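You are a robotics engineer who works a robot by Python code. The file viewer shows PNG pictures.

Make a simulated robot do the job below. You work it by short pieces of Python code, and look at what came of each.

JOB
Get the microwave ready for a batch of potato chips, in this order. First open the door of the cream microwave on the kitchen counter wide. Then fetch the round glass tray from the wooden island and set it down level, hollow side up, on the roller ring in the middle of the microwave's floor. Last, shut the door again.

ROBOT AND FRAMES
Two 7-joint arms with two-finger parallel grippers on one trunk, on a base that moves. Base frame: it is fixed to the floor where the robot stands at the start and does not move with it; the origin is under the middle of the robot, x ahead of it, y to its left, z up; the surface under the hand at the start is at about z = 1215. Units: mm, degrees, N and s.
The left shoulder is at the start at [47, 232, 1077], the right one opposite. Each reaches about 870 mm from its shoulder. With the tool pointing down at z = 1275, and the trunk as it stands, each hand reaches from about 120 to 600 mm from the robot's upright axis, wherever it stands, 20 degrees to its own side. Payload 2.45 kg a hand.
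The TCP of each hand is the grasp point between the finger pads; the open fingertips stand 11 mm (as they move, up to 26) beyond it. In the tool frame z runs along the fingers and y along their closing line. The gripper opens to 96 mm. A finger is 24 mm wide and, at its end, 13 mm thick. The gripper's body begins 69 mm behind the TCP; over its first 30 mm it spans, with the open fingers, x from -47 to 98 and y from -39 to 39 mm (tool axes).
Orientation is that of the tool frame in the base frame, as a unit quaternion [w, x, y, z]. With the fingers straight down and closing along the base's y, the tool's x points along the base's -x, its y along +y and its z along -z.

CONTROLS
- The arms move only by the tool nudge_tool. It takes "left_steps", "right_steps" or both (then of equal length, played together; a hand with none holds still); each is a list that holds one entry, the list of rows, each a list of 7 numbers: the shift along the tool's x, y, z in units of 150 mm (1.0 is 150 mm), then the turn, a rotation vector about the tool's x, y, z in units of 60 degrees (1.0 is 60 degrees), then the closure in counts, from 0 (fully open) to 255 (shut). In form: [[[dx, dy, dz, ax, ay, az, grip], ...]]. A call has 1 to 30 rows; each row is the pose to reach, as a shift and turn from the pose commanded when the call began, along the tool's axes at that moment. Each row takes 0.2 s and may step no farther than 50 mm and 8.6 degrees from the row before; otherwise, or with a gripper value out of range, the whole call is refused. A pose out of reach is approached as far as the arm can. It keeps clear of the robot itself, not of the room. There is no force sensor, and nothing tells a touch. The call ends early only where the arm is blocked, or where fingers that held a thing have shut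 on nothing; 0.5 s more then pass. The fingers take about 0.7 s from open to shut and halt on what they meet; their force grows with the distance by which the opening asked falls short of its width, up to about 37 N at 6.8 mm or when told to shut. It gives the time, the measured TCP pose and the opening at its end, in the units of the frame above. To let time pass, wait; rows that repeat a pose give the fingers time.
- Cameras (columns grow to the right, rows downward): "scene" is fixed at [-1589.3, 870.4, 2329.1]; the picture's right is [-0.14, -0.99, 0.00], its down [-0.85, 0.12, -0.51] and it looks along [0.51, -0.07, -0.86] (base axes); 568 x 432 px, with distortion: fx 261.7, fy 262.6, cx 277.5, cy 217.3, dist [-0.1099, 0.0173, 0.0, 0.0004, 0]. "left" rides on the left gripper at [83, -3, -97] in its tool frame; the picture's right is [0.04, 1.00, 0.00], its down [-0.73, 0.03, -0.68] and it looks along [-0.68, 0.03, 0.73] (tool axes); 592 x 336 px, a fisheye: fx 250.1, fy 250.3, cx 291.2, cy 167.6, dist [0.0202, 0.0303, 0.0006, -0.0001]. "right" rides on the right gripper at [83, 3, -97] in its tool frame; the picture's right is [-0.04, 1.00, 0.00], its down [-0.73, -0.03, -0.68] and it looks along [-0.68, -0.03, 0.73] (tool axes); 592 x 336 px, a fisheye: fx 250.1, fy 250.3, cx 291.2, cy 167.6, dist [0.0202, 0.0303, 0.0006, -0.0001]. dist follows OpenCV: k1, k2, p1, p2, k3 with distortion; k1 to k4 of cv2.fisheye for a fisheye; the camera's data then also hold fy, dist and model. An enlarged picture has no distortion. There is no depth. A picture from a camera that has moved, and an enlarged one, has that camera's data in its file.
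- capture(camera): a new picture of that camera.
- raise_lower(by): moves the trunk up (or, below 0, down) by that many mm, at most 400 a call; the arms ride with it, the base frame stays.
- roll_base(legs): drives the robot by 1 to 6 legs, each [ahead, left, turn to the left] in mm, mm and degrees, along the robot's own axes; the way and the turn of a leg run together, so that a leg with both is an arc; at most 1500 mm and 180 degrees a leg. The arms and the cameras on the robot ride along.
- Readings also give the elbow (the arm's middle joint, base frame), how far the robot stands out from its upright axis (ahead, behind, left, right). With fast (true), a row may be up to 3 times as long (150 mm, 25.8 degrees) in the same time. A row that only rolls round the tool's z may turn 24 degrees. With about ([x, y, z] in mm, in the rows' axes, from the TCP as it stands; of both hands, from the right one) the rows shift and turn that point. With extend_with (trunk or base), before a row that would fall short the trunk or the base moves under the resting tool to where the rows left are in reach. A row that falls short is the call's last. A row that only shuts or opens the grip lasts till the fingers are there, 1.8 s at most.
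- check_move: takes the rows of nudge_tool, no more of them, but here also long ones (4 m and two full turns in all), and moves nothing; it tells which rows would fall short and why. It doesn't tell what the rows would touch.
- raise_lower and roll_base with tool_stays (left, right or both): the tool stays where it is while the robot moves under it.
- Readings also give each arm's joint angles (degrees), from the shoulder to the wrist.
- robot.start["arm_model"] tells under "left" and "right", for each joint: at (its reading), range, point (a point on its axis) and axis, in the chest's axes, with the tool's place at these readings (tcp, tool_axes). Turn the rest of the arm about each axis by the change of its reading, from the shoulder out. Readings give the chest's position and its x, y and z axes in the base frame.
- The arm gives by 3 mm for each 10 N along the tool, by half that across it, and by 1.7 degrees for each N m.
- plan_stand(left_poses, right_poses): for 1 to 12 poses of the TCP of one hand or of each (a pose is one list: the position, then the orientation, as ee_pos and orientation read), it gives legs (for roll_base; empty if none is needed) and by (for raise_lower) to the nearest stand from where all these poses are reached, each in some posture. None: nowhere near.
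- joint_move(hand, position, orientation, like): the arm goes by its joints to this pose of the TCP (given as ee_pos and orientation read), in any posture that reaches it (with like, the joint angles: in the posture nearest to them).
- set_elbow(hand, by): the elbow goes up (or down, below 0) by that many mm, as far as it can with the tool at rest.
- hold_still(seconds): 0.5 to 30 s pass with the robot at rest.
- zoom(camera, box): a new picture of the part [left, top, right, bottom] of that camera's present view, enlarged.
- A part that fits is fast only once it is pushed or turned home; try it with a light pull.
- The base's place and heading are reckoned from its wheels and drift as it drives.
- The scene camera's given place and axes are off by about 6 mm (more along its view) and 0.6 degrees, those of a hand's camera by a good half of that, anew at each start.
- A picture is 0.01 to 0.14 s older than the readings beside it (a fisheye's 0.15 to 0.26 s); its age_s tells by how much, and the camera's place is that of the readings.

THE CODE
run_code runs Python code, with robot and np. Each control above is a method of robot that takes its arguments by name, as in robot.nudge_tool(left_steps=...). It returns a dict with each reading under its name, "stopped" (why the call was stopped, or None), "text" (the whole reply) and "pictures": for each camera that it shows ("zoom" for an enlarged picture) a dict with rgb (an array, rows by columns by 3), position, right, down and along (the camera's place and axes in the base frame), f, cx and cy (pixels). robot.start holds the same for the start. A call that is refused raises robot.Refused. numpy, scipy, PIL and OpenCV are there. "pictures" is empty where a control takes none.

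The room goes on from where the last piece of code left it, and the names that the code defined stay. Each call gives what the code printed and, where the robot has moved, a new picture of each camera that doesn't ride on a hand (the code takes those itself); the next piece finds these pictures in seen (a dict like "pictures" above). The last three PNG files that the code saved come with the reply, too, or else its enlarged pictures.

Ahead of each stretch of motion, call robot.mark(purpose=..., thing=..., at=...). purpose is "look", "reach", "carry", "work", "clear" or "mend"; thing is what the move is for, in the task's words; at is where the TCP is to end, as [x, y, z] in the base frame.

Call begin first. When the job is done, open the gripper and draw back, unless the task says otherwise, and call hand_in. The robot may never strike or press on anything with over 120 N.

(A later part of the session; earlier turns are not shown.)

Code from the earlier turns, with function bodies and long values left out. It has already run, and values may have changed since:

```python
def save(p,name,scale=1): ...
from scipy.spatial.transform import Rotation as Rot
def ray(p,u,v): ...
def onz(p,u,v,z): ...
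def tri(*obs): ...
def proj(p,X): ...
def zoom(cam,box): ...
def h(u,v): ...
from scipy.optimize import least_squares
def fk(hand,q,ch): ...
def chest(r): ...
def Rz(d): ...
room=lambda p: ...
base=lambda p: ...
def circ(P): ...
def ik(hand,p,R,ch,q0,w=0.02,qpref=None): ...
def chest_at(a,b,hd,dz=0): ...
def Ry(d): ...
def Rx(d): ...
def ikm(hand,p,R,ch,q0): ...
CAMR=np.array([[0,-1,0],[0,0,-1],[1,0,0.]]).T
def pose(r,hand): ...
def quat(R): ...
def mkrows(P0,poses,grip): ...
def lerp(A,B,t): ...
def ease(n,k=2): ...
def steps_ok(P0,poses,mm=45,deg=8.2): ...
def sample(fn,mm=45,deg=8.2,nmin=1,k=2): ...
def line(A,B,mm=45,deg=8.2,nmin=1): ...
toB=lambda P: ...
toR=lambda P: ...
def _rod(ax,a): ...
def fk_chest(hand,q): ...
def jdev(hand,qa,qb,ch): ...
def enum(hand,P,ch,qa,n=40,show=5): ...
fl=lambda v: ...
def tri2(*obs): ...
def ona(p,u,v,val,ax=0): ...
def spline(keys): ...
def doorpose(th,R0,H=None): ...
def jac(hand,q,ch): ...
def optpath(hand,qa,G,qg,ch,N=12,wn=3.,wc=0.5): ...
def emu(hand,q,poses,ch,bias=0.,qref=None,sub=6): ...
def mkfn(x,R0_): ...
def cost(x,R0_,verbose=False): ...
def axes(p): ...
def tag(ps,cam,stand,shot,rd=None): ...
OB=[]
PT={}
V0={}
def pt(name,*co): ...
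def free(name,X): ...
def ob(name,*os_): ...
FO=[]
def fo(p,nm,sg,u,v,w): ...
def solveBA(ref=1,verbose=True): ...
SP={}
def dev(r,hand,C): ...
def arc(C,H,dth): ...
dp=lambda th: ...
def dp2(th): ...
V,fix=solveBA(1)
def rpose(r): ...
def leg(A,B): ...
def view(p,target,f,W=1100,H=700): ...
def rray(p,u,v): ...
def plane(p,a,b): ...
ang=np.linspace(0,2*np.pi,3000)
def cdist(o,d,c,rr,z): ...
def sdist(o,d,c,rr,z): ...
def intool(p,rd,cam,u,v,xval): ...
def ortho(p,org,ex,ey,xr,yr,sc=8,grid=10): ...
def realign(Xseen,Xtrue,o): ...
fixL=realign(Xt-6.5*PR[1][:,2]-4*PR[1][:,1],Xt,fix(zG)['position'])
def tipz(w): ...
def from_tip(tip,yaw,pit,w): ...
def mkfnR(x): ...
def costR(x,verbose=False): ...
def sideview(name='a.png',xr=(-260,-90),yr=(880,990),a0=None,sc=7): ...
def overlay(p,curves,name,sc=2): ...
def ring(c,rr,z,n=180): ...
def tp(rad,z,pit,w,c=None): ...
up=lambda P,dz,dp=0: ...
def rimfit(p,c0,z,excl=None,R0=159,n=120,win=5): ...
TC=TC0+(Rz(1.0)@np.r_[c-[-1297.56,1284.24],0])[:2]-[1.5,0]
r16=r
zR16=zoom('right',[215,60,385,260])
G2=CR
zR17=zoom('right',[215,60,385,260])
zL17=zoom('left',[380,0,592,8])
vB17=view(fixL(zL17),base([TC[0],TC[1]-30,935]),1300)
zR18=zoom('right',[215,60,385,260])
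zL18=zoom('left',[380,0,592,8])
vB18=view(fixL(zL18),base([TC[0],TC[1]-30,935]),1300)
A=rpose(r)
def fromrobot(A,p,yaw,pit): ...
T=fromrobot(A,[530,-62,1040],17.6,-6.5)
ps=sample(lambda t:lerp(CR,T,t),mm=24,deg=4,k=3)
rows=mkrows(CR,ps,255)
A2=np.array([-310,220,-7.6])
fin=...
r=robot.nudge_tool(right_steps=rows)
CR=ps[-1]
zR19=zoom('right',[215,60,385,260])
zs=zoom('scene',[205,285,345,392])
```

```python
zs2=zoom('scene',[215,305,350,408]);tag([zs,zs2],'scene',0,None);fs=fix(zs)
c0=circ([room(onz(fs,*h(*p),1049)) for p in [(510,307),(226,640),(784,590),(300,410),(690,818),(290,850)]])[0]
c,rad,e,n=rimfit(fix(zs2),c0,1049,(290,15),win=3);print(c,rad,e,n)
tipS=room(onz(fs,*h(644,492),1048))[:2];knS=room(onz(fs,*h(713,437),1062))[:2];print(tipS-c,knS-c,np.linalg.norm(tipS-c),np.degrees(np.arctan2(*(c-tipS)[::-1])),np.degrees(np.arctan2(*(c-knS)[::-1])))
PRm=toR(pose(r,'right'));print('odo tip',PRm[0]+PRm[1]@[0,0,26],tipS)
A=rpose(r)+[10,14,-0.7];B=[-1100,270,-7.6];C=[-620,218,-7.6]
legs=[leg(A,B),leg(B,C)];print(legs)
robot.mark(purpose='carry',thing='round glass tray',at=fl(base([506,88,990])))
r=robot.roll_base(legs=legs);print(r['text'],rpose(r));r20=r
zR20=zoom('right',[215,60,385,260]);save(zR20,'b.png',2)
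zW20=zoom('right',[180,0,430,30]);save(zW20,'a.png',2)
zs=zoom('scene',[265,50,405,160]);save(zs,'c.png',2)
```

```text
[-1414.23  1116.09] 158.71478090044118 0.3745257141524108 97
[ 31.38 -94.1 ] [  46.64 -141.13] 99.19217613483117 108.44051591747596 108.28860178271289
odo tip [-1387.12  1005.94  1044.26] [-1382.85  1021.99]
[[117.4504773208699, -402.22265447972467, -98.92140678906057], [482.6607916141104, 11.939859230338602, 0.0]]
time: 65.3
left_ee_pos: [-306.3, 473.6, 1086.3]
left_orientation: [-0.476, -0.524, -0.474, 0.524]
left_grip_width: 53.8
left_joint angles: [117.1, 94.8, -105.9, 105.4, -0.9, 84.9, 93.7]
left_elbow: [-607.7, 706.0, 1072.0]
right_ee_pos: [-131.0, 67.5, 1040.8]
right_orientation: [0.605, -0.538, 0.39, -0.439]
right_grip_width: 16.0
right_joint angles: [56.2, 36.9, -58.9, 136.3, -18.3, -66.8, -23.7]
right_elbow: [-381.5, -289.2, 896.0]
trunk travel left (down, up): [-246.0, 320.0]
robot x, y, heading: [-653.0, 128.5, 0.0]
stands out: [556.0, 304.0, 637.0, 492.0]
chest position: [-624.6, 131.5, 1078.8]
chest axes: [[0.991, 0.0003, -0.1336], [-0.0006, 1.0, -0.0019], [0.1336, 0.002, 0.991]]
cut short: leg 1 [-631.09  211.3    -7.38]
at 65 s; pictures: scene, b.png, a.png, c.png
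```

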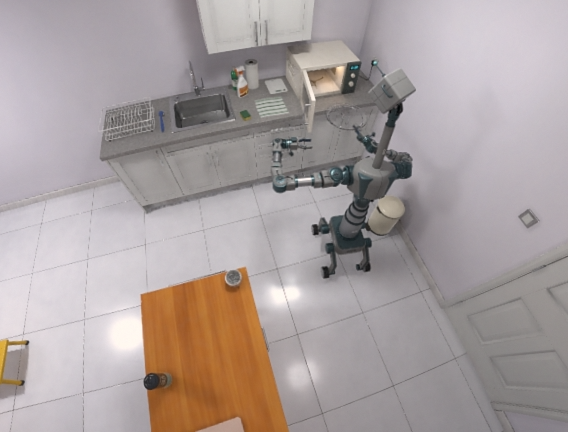

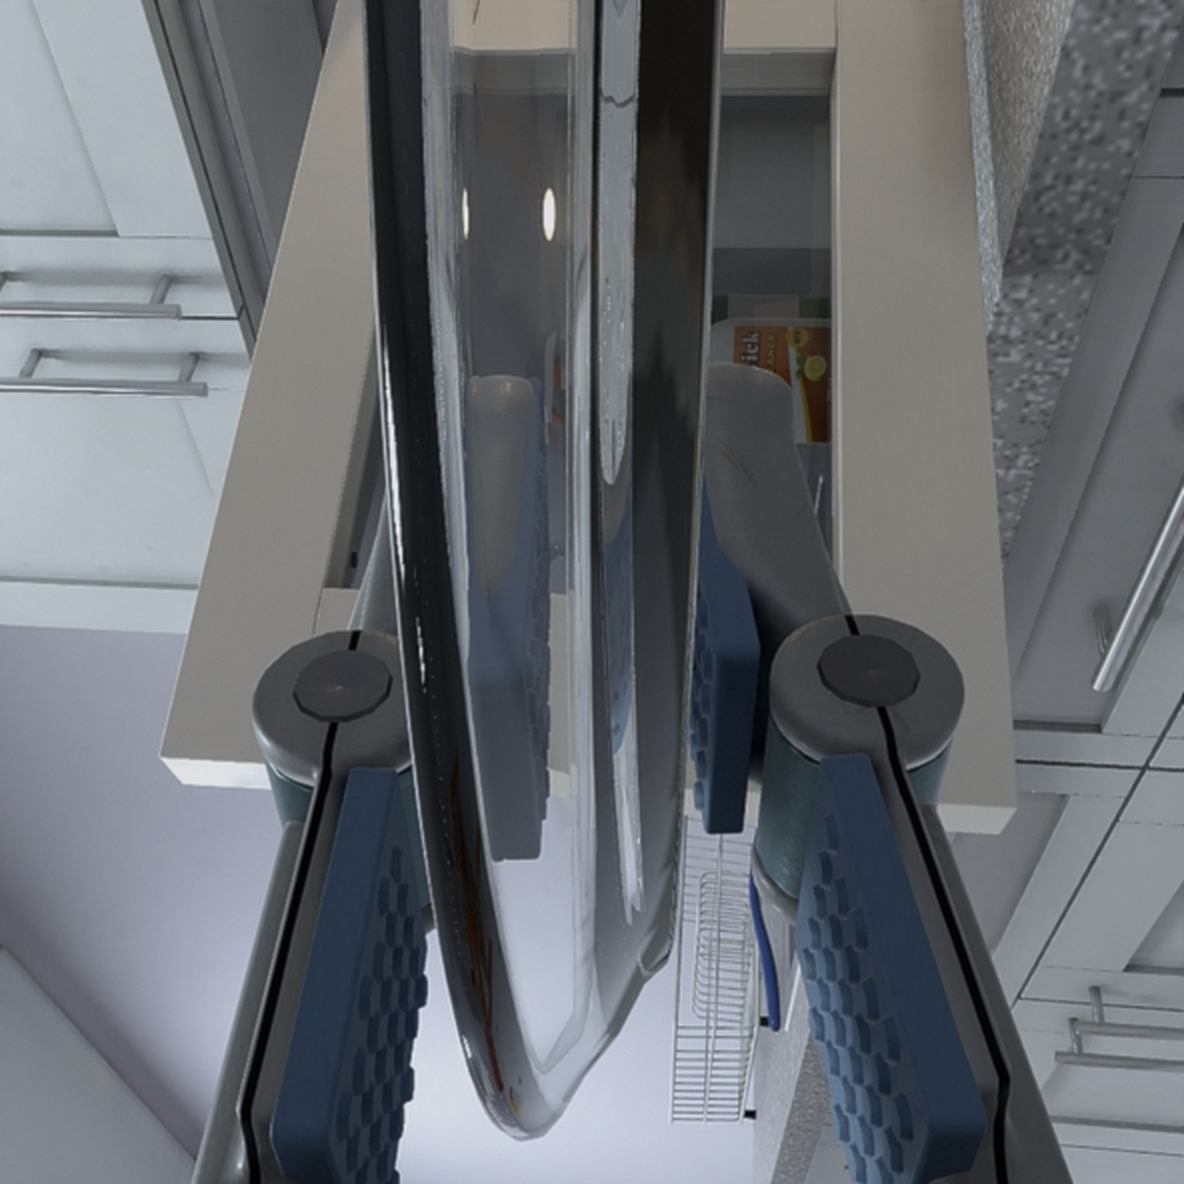

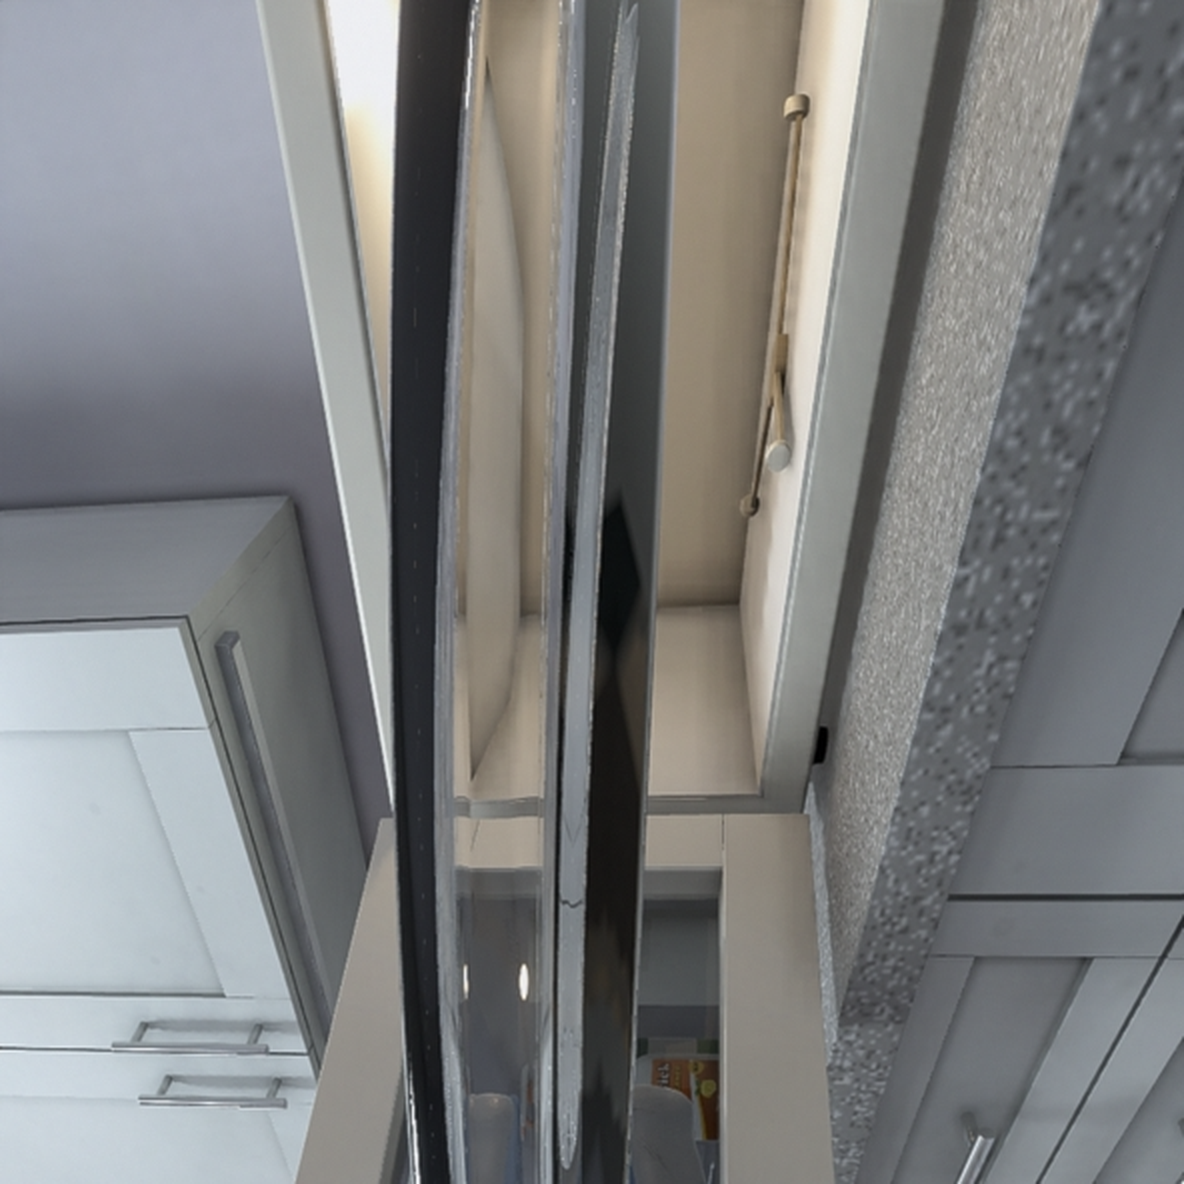

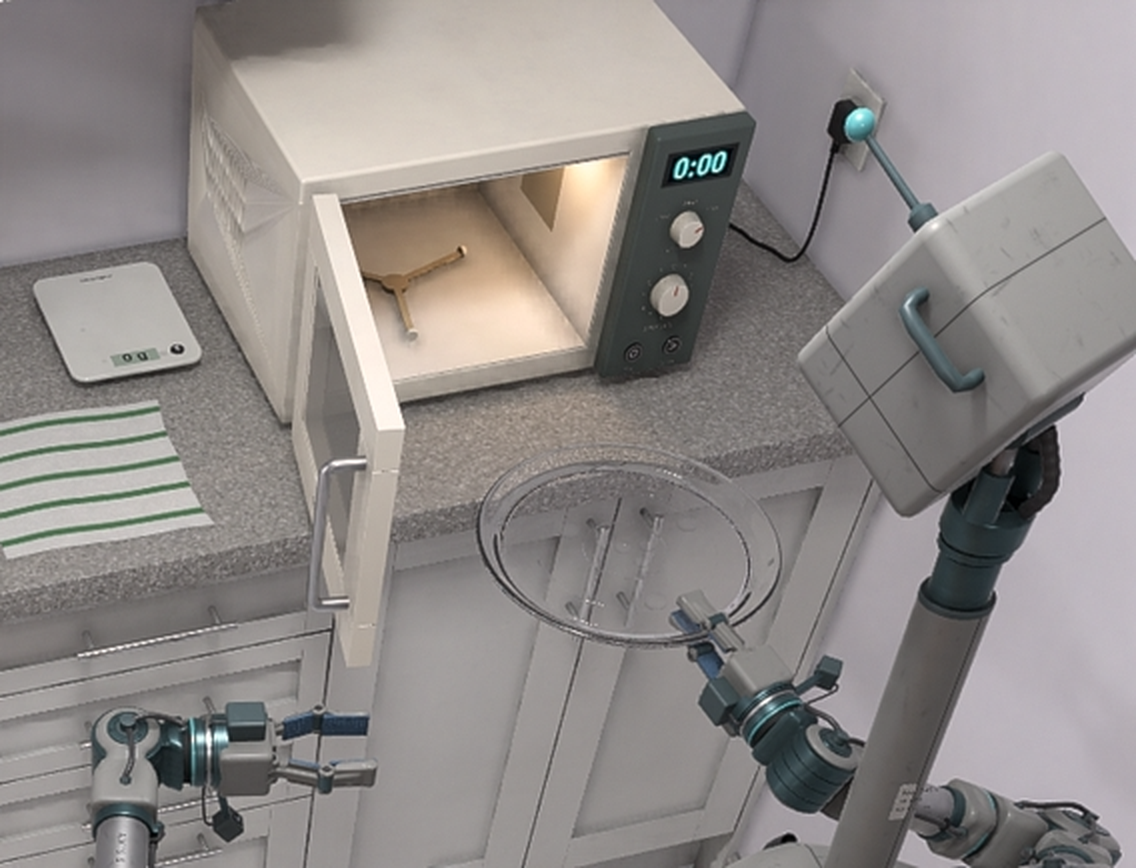

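```python
for k in V0: V0[k]=V.get(k,V0[k])
V0.update(barz0=1085,barz1=1050,barz2=1004,barz3=1078,hz=967)
V,fix=solveBA(1);RM=Rz(V['yaw'])
tag([zs],'scene',0,None);fs=fix(zs)
for zz in (1040,1047): print(circ([room(onz(fs,*h(*p),zz)) for p in [(477,525),(783,555),(650,644),(615,441),(520,600),(520,465),(745,620)]])[:2])
PLm=toR(pose(r,'left'))
print('left knuckles seen',room(onz(fs,*h(319,709),1098)),room(onz(fs,*h(327,765),1098)),'odo',PLm[0]+PLm[1]@[-11,41,-21],PLm[0]+PLm[1]@[-11,-41,-21])
PRm=toR(pose(r,'right'));print('odo tray',PRm[0]+PRm[1]@[0,0,125])
print('door corner',room(onz(fs,*h(377,431),V['zT'])),room(onz(fs,*h(404,429),V['zT'])))
def W(name):
    co=PT[name];return co(V) if callable(co) else np.array([V[c] if isinstance(c,str) else c for c in co])
def pnp(hand,rd,pts,lines=(),sp=(30,30,6),sr=(1.5,3,2)):
    P=toR(pose(rd,hand));obs=[]
    def rr_(p,u,v):
        tag([p],hand,1,'none',rd);return rray(fix(p),*h(u,v))
    A=[(np.array(X),)+rr_(p,u,v) for X,p,u,v in pts];B=[(np.array(X),np.array(e,float))+rr_(p,u,v) for X,e,p,u,v in lines]
    def f(x):
        Q=Rot.from_rotvec(np.radians(x[3:])).as_matrix();res=[]
        for X,o,d in A:
            o=P[0]+x[:3]+Q@(o-P[0]);res.append(np.cross(X-o,Q@d)/0.7)
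        for X,e,o,d in B:
            o=P[0]+x[:3]+Q@(o-P[0]);n=np.cross(e,Q@d);res.append([n@(X-o)/np.linalg.norm(n)/0.5])
        return np.concatenate(res+[x[:3]/sp,x[3:]/sr])
    q=least_squares(f,np.zeros(6));print('pnp',q.x,'res',[round(float(np.linalg.norm(q.fun[3*i:3*i+3])*.7),1) for i in range(len(A))],q.fun[3*len(A):-6]*.5)
    return P[0]+q.x[:3],Rot.from_rotvec(np.radians(q.x[3:])).as_matrix()@P[1]
Pt=pnp('right',r,[(W('rol1'),zW20,796,107),(W('rol0'),zW20,778,456),(W('rol2'),zW20,749,506),(W('cfl'),zW20,760,795),(W('bfl'),zW20,739,604)],[(W('cfl'),[0,1,0],zW20,868,0),(W('ctl'),[0,1,0],zW20,330,0),(W('ctl'),[0,1,0],zW20,387,450),(W('cfl'),[0,0,1],zW20,650,797)])
print(Pt,Pt[0]+Pt[1]@[0,0,125])
```

```text
outlier dbl R1 3.5
  outlier wbl R1 3.3
  outlier wbl L0 2.9
  outlier wbr R1 4.8
{'aF': 426.35, 'bR': -89.67, 'zT': 1213.72, 'bL': 313.69, 'zB': 925.91, 'bWL': 262.76, 'zWT': 1166.94, 'bWR': -20.23, 'zWB': 981.39, 'aK': 452.44, 'd1b': -137.69, 'd1z': 1058.3, 'd2b': -168.53, 'd3b': -122.27, 'd3z': 1031.48, 'aH': 386.05, 'bH': -57.87, 'barz0': 1085.69, 'barz1': 1049.46, 'barz2': 1003.28, 'barz3': 1077.27, 'ta': -49.05, 'tb': 234.61, 'tb2': -369.38, 'ta2': -651.34, 'dx': 12.12, 'dy': 61.49, 'dz': -35.55, 'px': 11.7, 'pz': 9.87, 'yaw': 7.81, 'aC': 459.77, 'cL': 292.08, 'cF': 952.11, 'cR': -81.31, 'cT': 1181.51, 'aD': 821.51, 'ha': 636.95, 'hb': 104.7, 'hz': 962.67, 'rr': 112.16, 'rphi': 170.17, 'rz': 963.13, 'left0': -1.09, 'left1': -2.39, 'left2': -1.49, 'left3': 0.19, 'left4': 0.15, 'left5': -0.15, 'right0': 3.06, 'right1': -6.0, 'right2': -0.52, 'right3': 0.13, 'right4': -0.03, 'right5': 0.16, 'scene0': 10.09, 'scene1': -3.27, 'scene2': -0.41, 'scene3': 0.05, 'scene4': 0.19, 'scene5': 0.24, 'st0_0': 0.66, 'st0_1': -1.04, 'st0_2': -0.06}
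(array([11.15, 83.39]), np.float64(162.01776734962456))
(array([ 3.21, 88.73]), np.float64(161.13936804922938))
left knuckles seen [-199.49  512.32 1098.  ] [-271.32  529.65 1098.  ] odo [-194.37  521.76 1097.35] [-274.13  540.8  1097.17]
odo tray [   1.53  106.84 1055.45]
door corner [  27.2   384.73 1213.72] [  22.82  358.7  1213.72]
pnp [ -9.79 -15.69  -3.4    0.12  -0.05  -0.13] res [1.3, 1.9, 1.5, 0.8, 1.7] [ 1.17 -0.45  0.89  0.19]
(array([-130.41,   68.98, 1037.4 ]), array([[ 0.18,  0.12,  0.98],
       [-0.98,  0.02,  0.17],
       [-0.  , -0.99,  0.12]])) [  -8.22   90.84 1052.2 ]
at 65 s; pictures: none, as the robot has not moved
```

```python
A=rpose(r);legs=[leg(A,A+[328,18,0])];print(legs)
r=robot.roll_base(legs=legs);print(r['text'],rpose(r));r21=r
zW21=zoom('right',[150,0,480,30]);save(zW21,'a.png',2)
zX21=zoom('right',[300,0,440,60]);save(zX21,'b.png',2)
zs=zoom('scene',[280,50,380,126]);save(zs,'c.png',2)
L21=robot.capture(camera='left')['pictures']['left']
```

```text
[[322.51277575019134, 62.39799257914323, 0.0]]
time: 68.0
left_ee_pos: [17.8, 536.9, 1087.0]
left_orientation: [-0.476, -0.523, -0.475, 0.524]
left_grip_width: 53.8
left_joint angles: [117.0, 94.7, -105.9, 105.3, -0.9, 84.9, 93.7]
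left_elbow: [-283.9, 768.8, 1067.9]
right_ee_pos: [191.8, 130.2, 1038.0]
right_orientation: [0.604, -0.538, 0.391, -0.439]
right_grip_width: 16.0
right_joint angles: [55.9, 36.9, -59.0, 136.2, -18.6, -66.7, -23.6]
right_elbow: [-56.8, -226.7, 895.9]
trunk travel left (down, up): [-246.0, 320.0]
robot x, y, heading: [-335.4, 192.4, 0.2]
stands out: [556.0, 301.0, 637.0, 492.0]
chest position: [-301.6, 193.3, 1078.0]
chest axes: [[0.991, 0.0005, -0.1341], [-0.0007, 1.0, -0.0019], [0.1341, 0.002, 0.991]] [-306.15  236.19   -7.61]
at 68 s; pictures: scene, a.png, b.png, c.png
```

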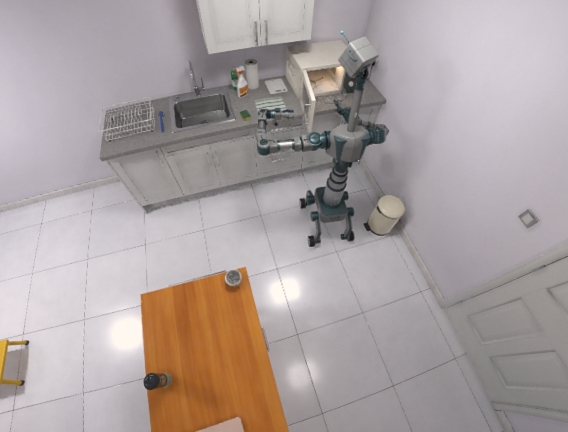

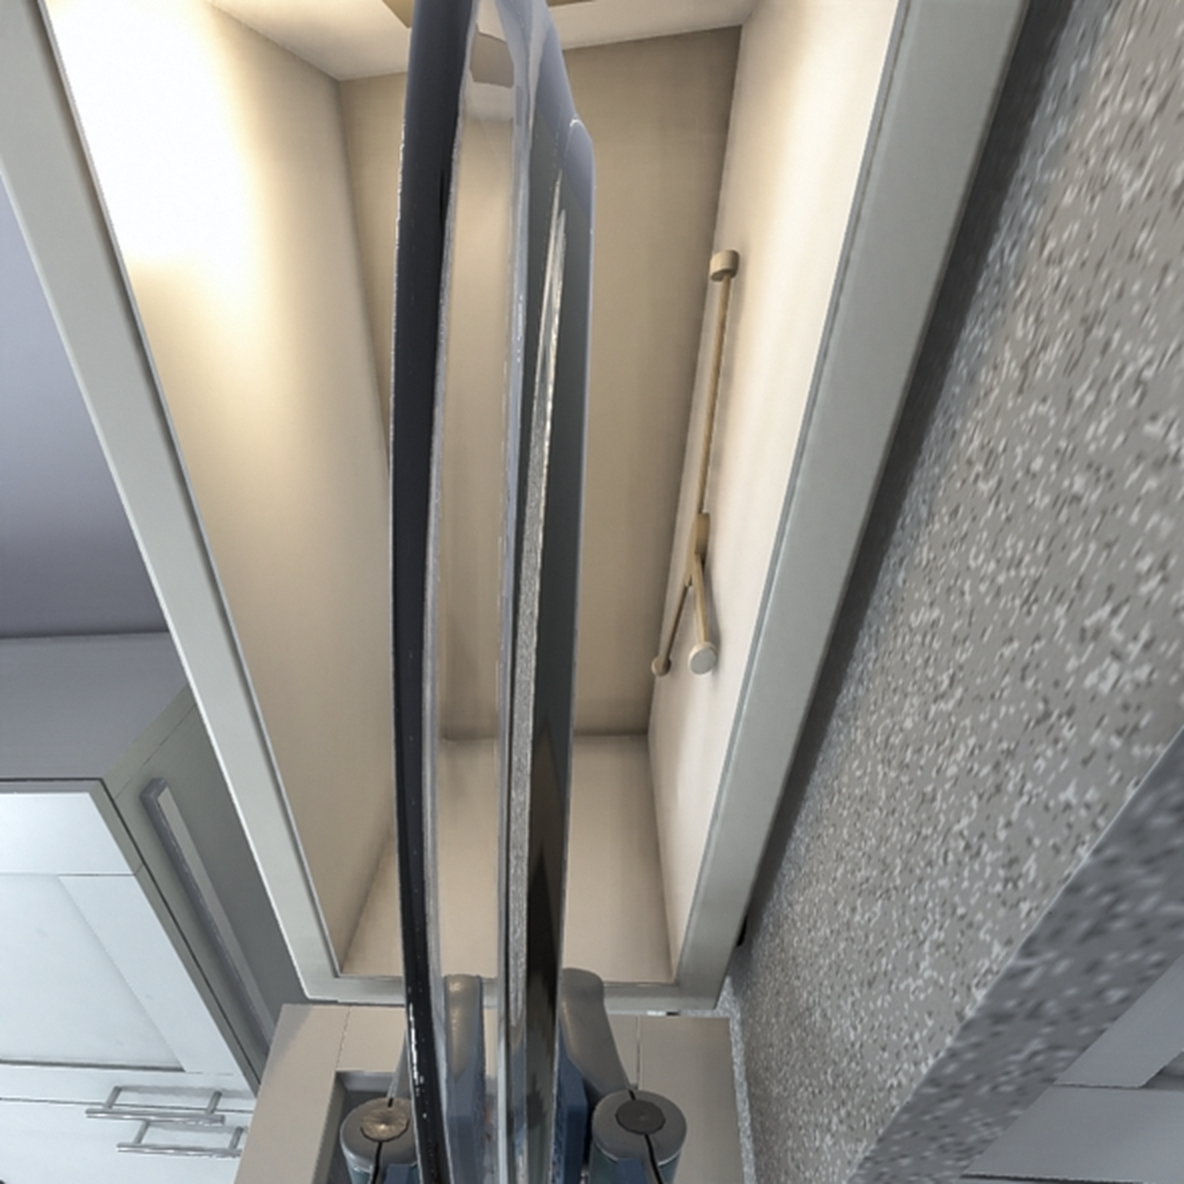

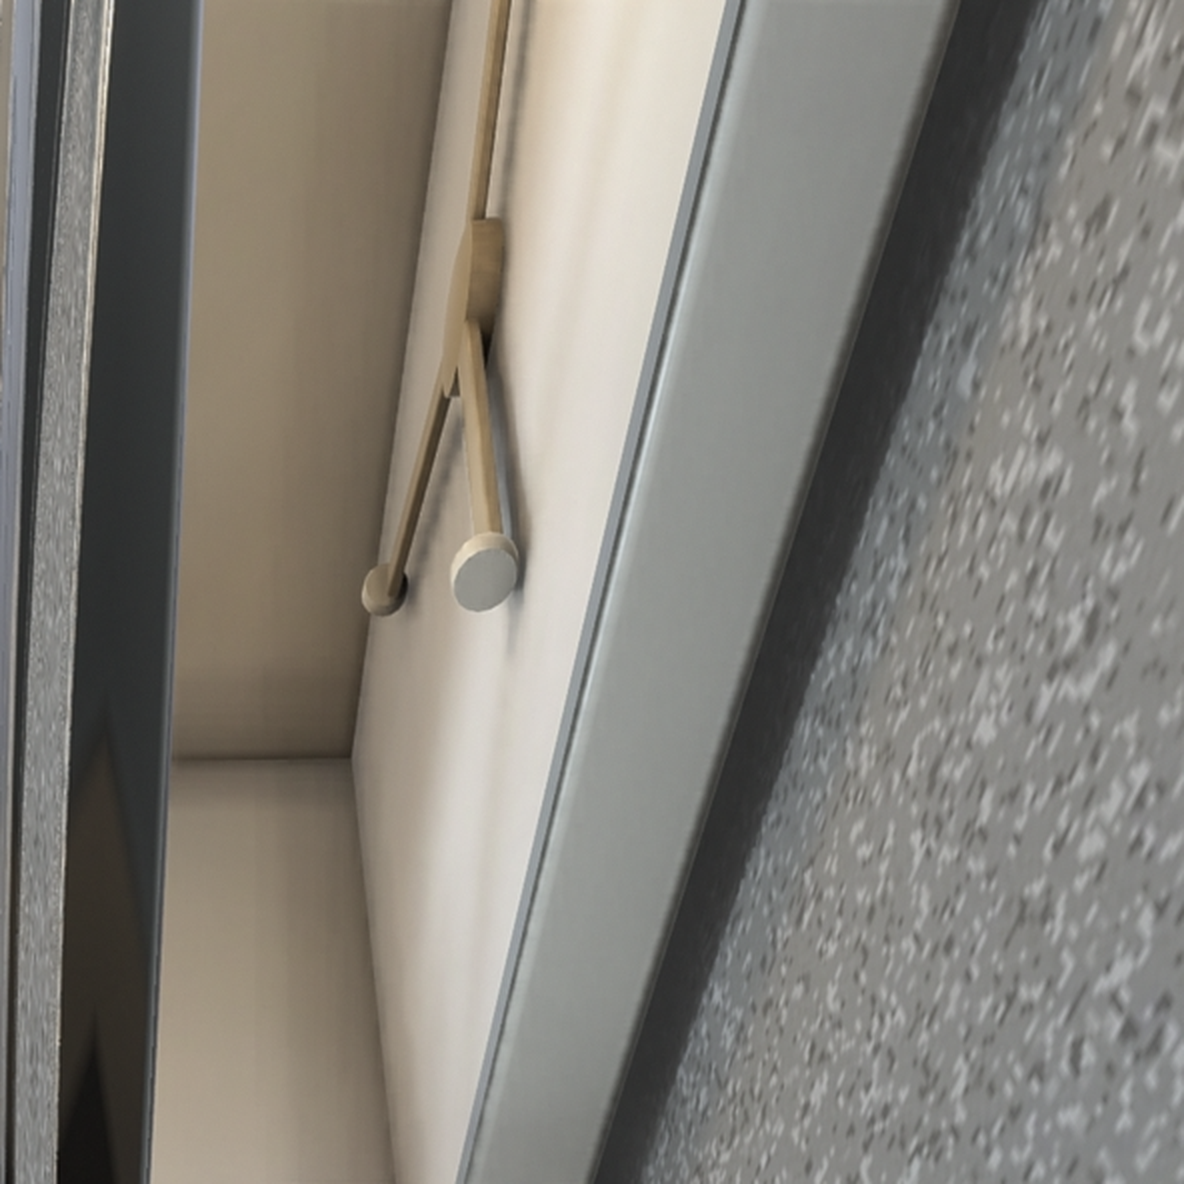

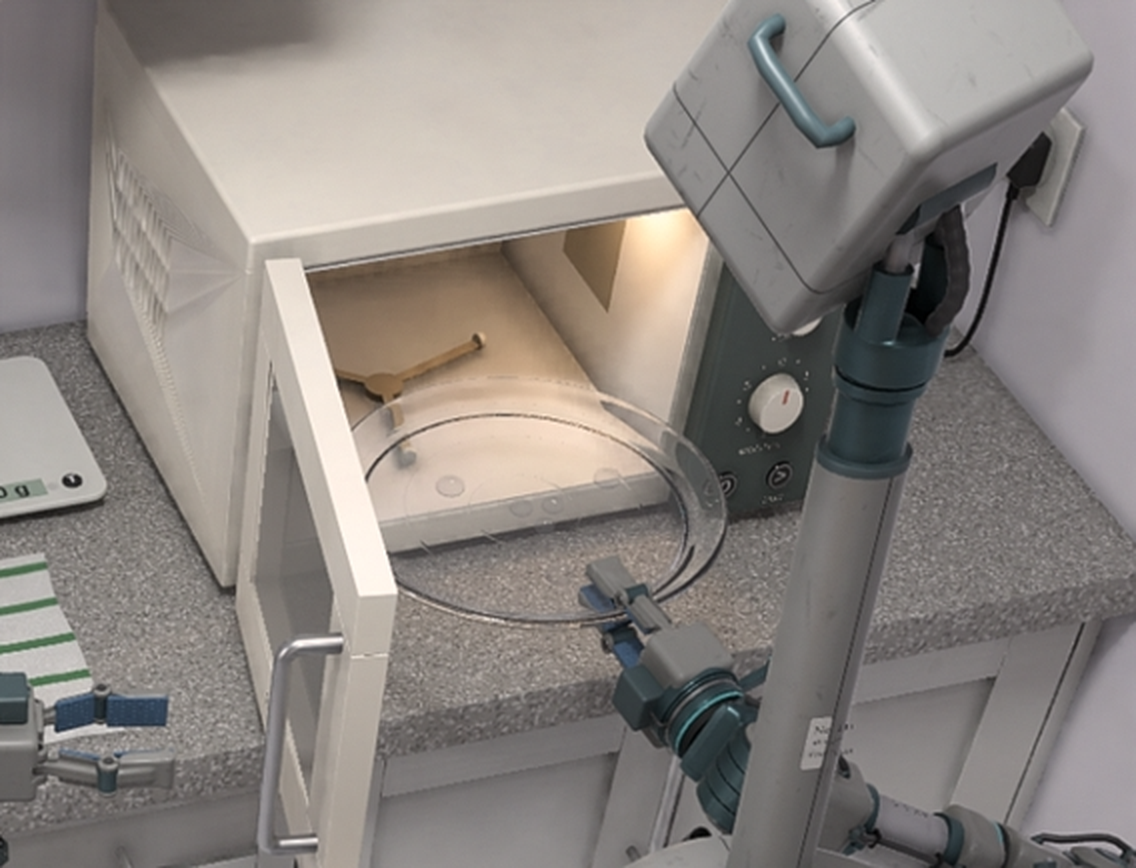

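```python
SHP={}
def solveBA(ref=1,verbose=True):
    V=dict(V0);pr={}
    for c,(sp,sr) in dict(left=(2.5,.3),right=(2.5,.3),scene=(6,.5)).items():
        for k in range(6): V[c+str(k)]=0;pr[c+str(k)]=sp if k<3 else sr
    for o in OB:
        p=o[1]
        if p['shot']:
            for k in range(6): V[p['shot']+'_%d'%k]=0;pr[p['shot']+'_%d'%k]=1.5 if k<3 else .2
        if p['stand']!=ref:
            for k in range(3): V['st%d_%d'%(p['stand'],k)]=0;pr['st%d_%d'%(p['stand'],k)]=SP.get(p['stand'],(4,4,.3))[k]
    names=list(V);x0=np.array([V[n] for n in names],float)
    def camfix(p,V,usestand=True):
        tp,tR=p['tool'];c=p['cam'];d=np.array([V[c+str(k)] for k in range(6)])
        if p['shot'] and p['shot']+'_0' in V: d=d+np.array([V[p['shot']+'_%d'%k] for k in range(6)])
        o=np.array(p['position'])+tR@d[:3];Rr=Rot.from_rotvec(tR@np.radians(d[3:])).as_matrix()
        st=p['stand']
        if st!=ref and 'st%d_0'%st in V:
            Q=Rz(V['st%d_2'%st]);o=Q@o+[V['st%d_0'%st],V['st%d_1'%st],0];Rr=Q@Rr
        return o,Rr
    def f(x,show=False):
        V=dict(zip(names,x));res=[];cache={};Y=Rz(V['yaw'])
        for name,p,d,sg in OB:
            if id(p) not in cache: cache[id(p)]=camfix(p,V)
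            o,Rr=cache[id(p)];ln=None
            if '|' in name: name,ln=name.split('|')
            co=PT[name]
            X=Y@(co(V) if callable(co) else np.array([V[c] if isinstance(c,str) else c for c in co]))-o
            if ln:
                n=np.cross(Y[:,int(ln)],X);e=np.array([n@(Rr@d)/np.linalg.norm(n)])
            else: e=X/np.linalg.norm(X)-Rr@d
            e=e*min(p['f'],1500)/sg;res.append(e)
            if show and np.linalg.norm(e)>2: print('  outlier',name,p['shot'],np.linalg.norm(e).round(1))
        for p,nm,sg,d,w in FO:
            tp,tR=p['tool'];c=p['cam'];dd=np.array([V[c+str(k)] for k in range(6)])
            o=tR.T@(np.array(p['position'])-tp)+dd[:3];dv=Rot.from_rotvec(np.radians(dd[3:])).apply(tR.T@d)
            X={'disc':[V['dx'],sg*V['dy'],V['dz']],'near':[V['px'],sg*48,V['pz']],'far':[-V['px'],sg*48,V['pz']]}[nm]-o
            res.append((X/np.linalg.norm(X)-dv)*250/(1. if nm=='disc' else 2.))
        res.append([V[n]/sg for n,sg in pr.items()]);res.append([(V['pz']-11)/1.,(V['px']-11)/1.5,(V['aC']-V['aK']-1.3)/1.])
        return np.concatenate(res)
    rr=least_squares(f,x0,max_nfev=8,x_scale='jac');rr=least_squares(f,rr.x,loss='soft_l1',f_scale=1.5,max_nfev=10,x_scale='jac');V=dict(zip(names,rr.x));f(rr.x,verbose)
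    if verbose: print({k:round(float(v),2) for k,v in V.items() if k.startswith('st') or '_' not in k})
    def fix(p):
        o,Rr=camfix(p,V);q=dict(p);q['position']=o
        for k in('right','down','along'): q[k]=Rr@np.array(p[k])
        return q
    return V,fix
tag([zW20,zR20],'right',3,'R20',r20);tag([zW21,zX21],'right',4,'R21',r21);SP.update({3:(30,30,2),4:(30,30,2)})
ob('rol1',(zW20,*h(796,107)),(zW21,*h(724,265)));ob('rol0',(zW20,*h(778,456)),(zW21,*h(703,657)),(zX21,*h(485,572)));ob('rol2',(zW20,*h(749,506)),(zX21,*h(384,589)))
ob('cfl',(zW20,*h(760,795)),(zW21,*h(673,982)));ob('bfl',(zW20,*h(739,604)),(zW21,*h(648,733)),(zX21,*h(352,757)));ob('bfr',(zW21,*h(742,25)));ob('btr',(zW21,*h(340,80)));ob('ctl',(zW21,*h(341,974)))
ob('hub',(zX21,*h(457,307),1.5))
ob('cfl|1',(zW20,*h(868,0)),(zW21,*h(896,0)),(zX21,*h(727,0)),(zX21,*h(456,1183)));ob('ctl|1',(zW20,*h(330,0)),(zW21,*h(48,0)))
for k in V0: V0[k]=V.get(k,V0[k])
V,fix=solveBA(1);RM=Rz(V['yaw']);print({k:round(v,2) for k,v in V.items() if k.startswith('R21')})
# tray in the tool frame
def toolray(p,rd,u,v):
    q=dict(p);tag([q],'right',1,'none',rd);o,d=ray(fix(q),*h(u,v));tp_,tR=pose(rd,'right');return tR.T@(o-tp_),tR.T@d
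def trayframe(x):
    Q=Rx(-x[3])@Rz(x[4])@np.array([[1,0,0],[0,0,1],[0,-1,0.]]).T;return np.array(x[:3]),Q
def vdist(o,d,rr,z):
    P=np.c_[rr*np.cos(ang),rr*np.sin(ang),np.full(len(ang),z)]-o;t=P@d;E=np.outer(t,d)-P;n=np.linalg.norm(E,axis=1);n[t>-(o@d)]+=1e3;i=n.argmin();return n[i]*np.sign(E[i,2])
def tres(x,prof,top,bot,ends):
    c,Q=trayframe(x);T=lambda o,d:(Q.T@(o-c),Q.T@d);res=[]
    for o,d in top: res.append(vdist(*T(o,d),156.5,prof[0])-2.3)
    for o,d in bot: res.append(vdist(*T(o,d),prof[1],0))
    for (o,d),k in ends:
        o,d=T(o,d);t=-(o[:2]@d[:2])/(d[:2]@d[:2]);X=o+t*d;res+=[np.linalg.norm(X[:2])-(158.8 if k=='rim' else prof[1]+1),(X[2]-(prof[0] if k=='rim' else 1))*(.5 if k=='rim' else .1)]
    return res
d20=([toolray(zR20,r20,*p) for p in[(366,0),(372,300),(394,600),(429,900)]]+[toolray(zW21,r21,*p) for p in[(404,120),(393,350)]],[toolray(zR20,r20,*p) for p in[(722,0),(709,300),(697,600),(683,850)]]+[toolray(zW21,r21,*p) for p in[(594,260),(586,520)]],[(toolray(zR20,r20,522,1140),'rim'),(toolray(zR20,r20,648,975),'foot'),(toolray(zW21,r21,577,120),'foot')])
d16=([toolray(zR16,r16,*p) for p in[(349,0),(370,300),(402,600),(446,900)]],[toolray(zR16,r16,*p) for p in[(679,0),(680,300),(674,600),(664,850)]],[(toolray(zR16,r16,518,1141),'rim')])
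q=least_squares(lambda x:np.r_[tres(x[:5],x[10:],*d20),tres(x[5:10],x[10:],*d16),(x[0])*.3,(x[2]-125)*.3,x[5]*.3,(x[7]-125)*.3,x[8]*1,x[9]*1],[0,17,125,5.6,0,0,5.5,125,0,0,18,133]);print(q.x,q.fun);TX=q.x[:5]
```

```text
outlier dbl R1 3.9
  outlier wbl R1 2.8
  outlier wbl L0 2.8
  outlier wbr R1 3.1
  outlier cfl R7 2.0
{'aF': 428.11, 'bR': -90.03, 'zT': 1212.95, 'bL': 313.45, 'zB': 924.81, 'bWL': 262.61, 'zWT': 1166.12, 'bWR': -20.49, 'zWB': 980.38, 'aK': 454.5, 'd1b': -138.05, 'd1z': 1057.37, 'd2b': -168.91, 'd3b': -122.64, 'd3z': 1030.53, 'aH': 387.72, 'bH': -58.19, 'barz0': 1084.79, 'barz1': 1048.49, 'barz2': 1002.3, 'barz3': 1076.11, 'ta': -47.94, 'tb': 235.31, 'tb2': -368.64, 'ta2': -650.02, 'dx': 13.27, 'dy': 60.33, 'dz': -36.16, 'px': 11.68, 'pz': 10.16, 'yaw': 7.79, 'aC': 456.36, 'cL': 286.96, 'cF': 955.83, 'cR': -78.14, 'cT': 1181.85, 'aD': 814.05, 'ha': 636.4, 'hb': 105.15, 'hz': 963.51, 'rr': 112.03, 'rphi': 170.09, 'rz': 963.98, 'left0': -1.4, 'left1': -2.28, 'left2': -0.8, 'left3': 0.19, 'left4': 0.12, 'left5': -0.16, 'right0': 2.91, 'right1': -5.83, 'right2': -0.08, 'right3': 0.12, 'right4': -0.01, 'right5': 0.24, 'scene0': 8.23, 'scene1': -2.9, 'scene2': 0.64, 'scene3': 0.06, 'scene4': 0.21, 'scene5': 0.29, 'st0_0': 2.33, 'st0_1': -1.36, 'st0_2': -0.05, 'st3_0': -2.61, 'st3_1': -13.84, 'st3_2': -0.31, 'st4_0': -4.22, 'st4_1': -15.45, 'st4_2': -0.48}
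{'R21_0': np.float64(0.03), 'R21_1': np.float64(0.53), 'R21_2': np.float64(-0.08), 'R21_3': np.float64(-0.09), 'R21_4': np.float64(0.01), 'R21_5': np.float64(0.04)}
[ -3.23  19.77 123.59   5.13   0.02  -1.25   4.9  124.77  -0.26  -0.01  18.19 135.29] [-0.47  0.09  0.22  0.41 -0.    0.37 -0.37 -0.26 -0.27 -0.08  0.08  0.18 -0.3   0.14  0.34  0.25 -0.28  0.18 -0.24  0.04 -0.03 -0.41  0.15  0.14  0.25  0.18
  0.21 -0.06 -0.97 -0.42 -0.37 -0.07 -0.26 -0.01]
at 68 s; pictures: none, as the robot has not moved
```

```python
TX[0]=-1.8;TX[2]=124.3
tc,tQ=trayframe(TX)
Pt=pnp('right',r,[(W('rol1'),dict(zW21),724,265),(W('rol0'),dict(zX21),485,572),(W('rol2'),dict(zX21),384,589),(W('cfl'),dict(zW21),673,982),(W('bfl'),dict(zX21),352,757),(W('bfr'),dict(zW21),742,25),(W('btr'),dict(zW21),340,80),(W('ctl'),dict(zW21),341,974)],[(W('cfl'),[0,1,0],dict(zW21),896,0),(W('ctl'),[0,1,0],dict(zW21),48,0)])
tray=lambda P:(P[0]+P[1]@tc,P[1]@tQ)
hand=lambda T:(T[0]-T[1]@tQ.T@tc,T[1]@tQ.T)
print(Pt,tray(Pt))
ztop=V['cF']+16
Tseat=(np.array([V['ha']+1,V['hb'],ztop-3]),Rz(10-90))
ax=W('rol2')-W('rol1');ax/=np.linalg.norm(ax);pv=np.r_[W('rol1')[:2],ztop]
Q=Rot.from_rotvec(ax*np.radians(6.3)).as_matrix()
Tpl=(pv+Q@(Tseat[0]-pv),Q@Tseat[1]);Ppl=hand(Tpl);print(Ppl)
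Phov=(Ppl[0]+[0,0,14],Ppl[1])
sm=lambda t:(lambda x:x*x*(3-2*x))(np.clip(t,0,1))
def fin(t):
    p=Pt[0]+(Phov[0]-Pt[0])*np.array([t,sm(t*2.5),t**2.2]);return p,lerp(Pt,Phov,sm((t-.45)/.55))[1]
ps=sample(fin,mm=30,deg=3,k=3)
for P in ps:
    T=tray(P);F=ring([0,0],135,0)@T[1].T+T[0];print(T[0].round(1),round(F[:,2].min()-V['cF'],1),round((P[0]+P[1]@[0,29,-21])[2]-V['cF'],1))
rows=mkrows(Pt,ps,255);c=robot.check_move(right_steps=rows);print(c['text'])
def odo(p): return Rz(-V['st4_2'])@(base(p)-[V['st4_0'],V['st4_1'],0])
if 'every row' in c['text']:
    robot.mark(purpose='carry',thing='round glass tray',at=fl(odo(Ppl[0])))
    r=robot.nudge_tool(right_steps=rows);r22=r;print(r['text'],odo(Phov[0]))
    zW22=zoom('right',[130,0,520,30]);save(zW22,'a.png',2)
    zX22=zoom('right',[230,0,430,190]);save(zX22,'b.png',2)
    zs=zoom('scene',[296,61,356,107]);save(zs,'c.png',2)
```

```text
pnp [ -5.72 -16.21  -1.14   0.03   0.06  -0.53] res [0.4, 0.7, 0.3, 0.4, 0.2, 0.4, 0.3, 0.4] [ 0.43 -0.41]
(array([ 201.96,   86.78, 1036.86]), array([[ 0.17,  0.11,  0.98],
       [-0.99,  0.02,  0.17],
       [-0.  , -0.99,  0.11]])) (array([ 325.62,  109.66, 1031.42]), array([[ 0.17,  0.99, -0.02],
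       [-0.99,  0.17, -0.01],
       [-0.  ,  0.03,  1.  ]]))
(array([515.69,  81.29, 996.31]), array([[ 0.17, -0.02,  0.98],
       [-0.98,  0.03,  0.17],
       [-0.04, -1.  , -0.01]]))
[ 332.8  109.6 1031.4] 72.2 49.8
[ 347.   109.2 1031.4] 72.1 49.7
[ 368.4  108.2 1031.1] 71.9 49.5
[ 396.9  106.4 1030.4] 71.2 48.8
[ 425.4  104.8 1029.3] 70.1 47.7
[ 454.   104.2 1027.7] 68.5 46.1
[ 482.5  104.2 1025.3] 66.5 44.1
[ 510.8  104.3 1020.5] 63.6 41.8
[ 539.   104.5 1013.8] 54.2 39.3
[ 567.1  104.8 1006.3] 42.3 36.3
[595.1 105.  998.6] 30.8 32.7
[616.1 105.1 993.4] 23.5 29.5
[630.3 105.1 990.3] 19.7 27.1
[637.4 105.1 988.9] 18.2 25.8
every row is in reach
time: 72.1
left_ee_pos: [18.3, 537.0, 1086.7]
left_orientation: [-0.476, -0.523, -0.474, 0.525]
left_grip_width: 53.8
left_joint angles: [117.1, 94.9, -105.8, 105.6, -1.0, 84.8, 93.8]
left_elbow: [-283.0, 767.6, 1066.4]
right_ee_pos: [504.6, 170.1, 1011.5]
right_orientation: [0.576, -0.572, 0.427, -0.399]
right_grip_width: 16.0
right_joint angles: [79.4, 11.1, -62.7, 57.6, -4.4, -23.5, -23.1]
right_elbow: [41.4, -80.6, 982.7]
right joints allow a turn about the tool's z of: [300.0, -240.0]
trunk travel left (down, up): [-246.0, 320.0]
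robot x, y, heading: [-335.4, 192.3, 0.2]
stands out: [867.0, 301.0, 638.0, 351.0]
chest position: [-299.6, 194.6, 1078.1]
chest axes: [[0.9907, 0.0004, -0.1359], [-0.0008, 1.0, -0.0028], [0.1359, 0.0029, 0.9907]] [ 502.72  170.11 1010.31]
at 72 s; pictures: scene, a.png, b.png, c.png
```

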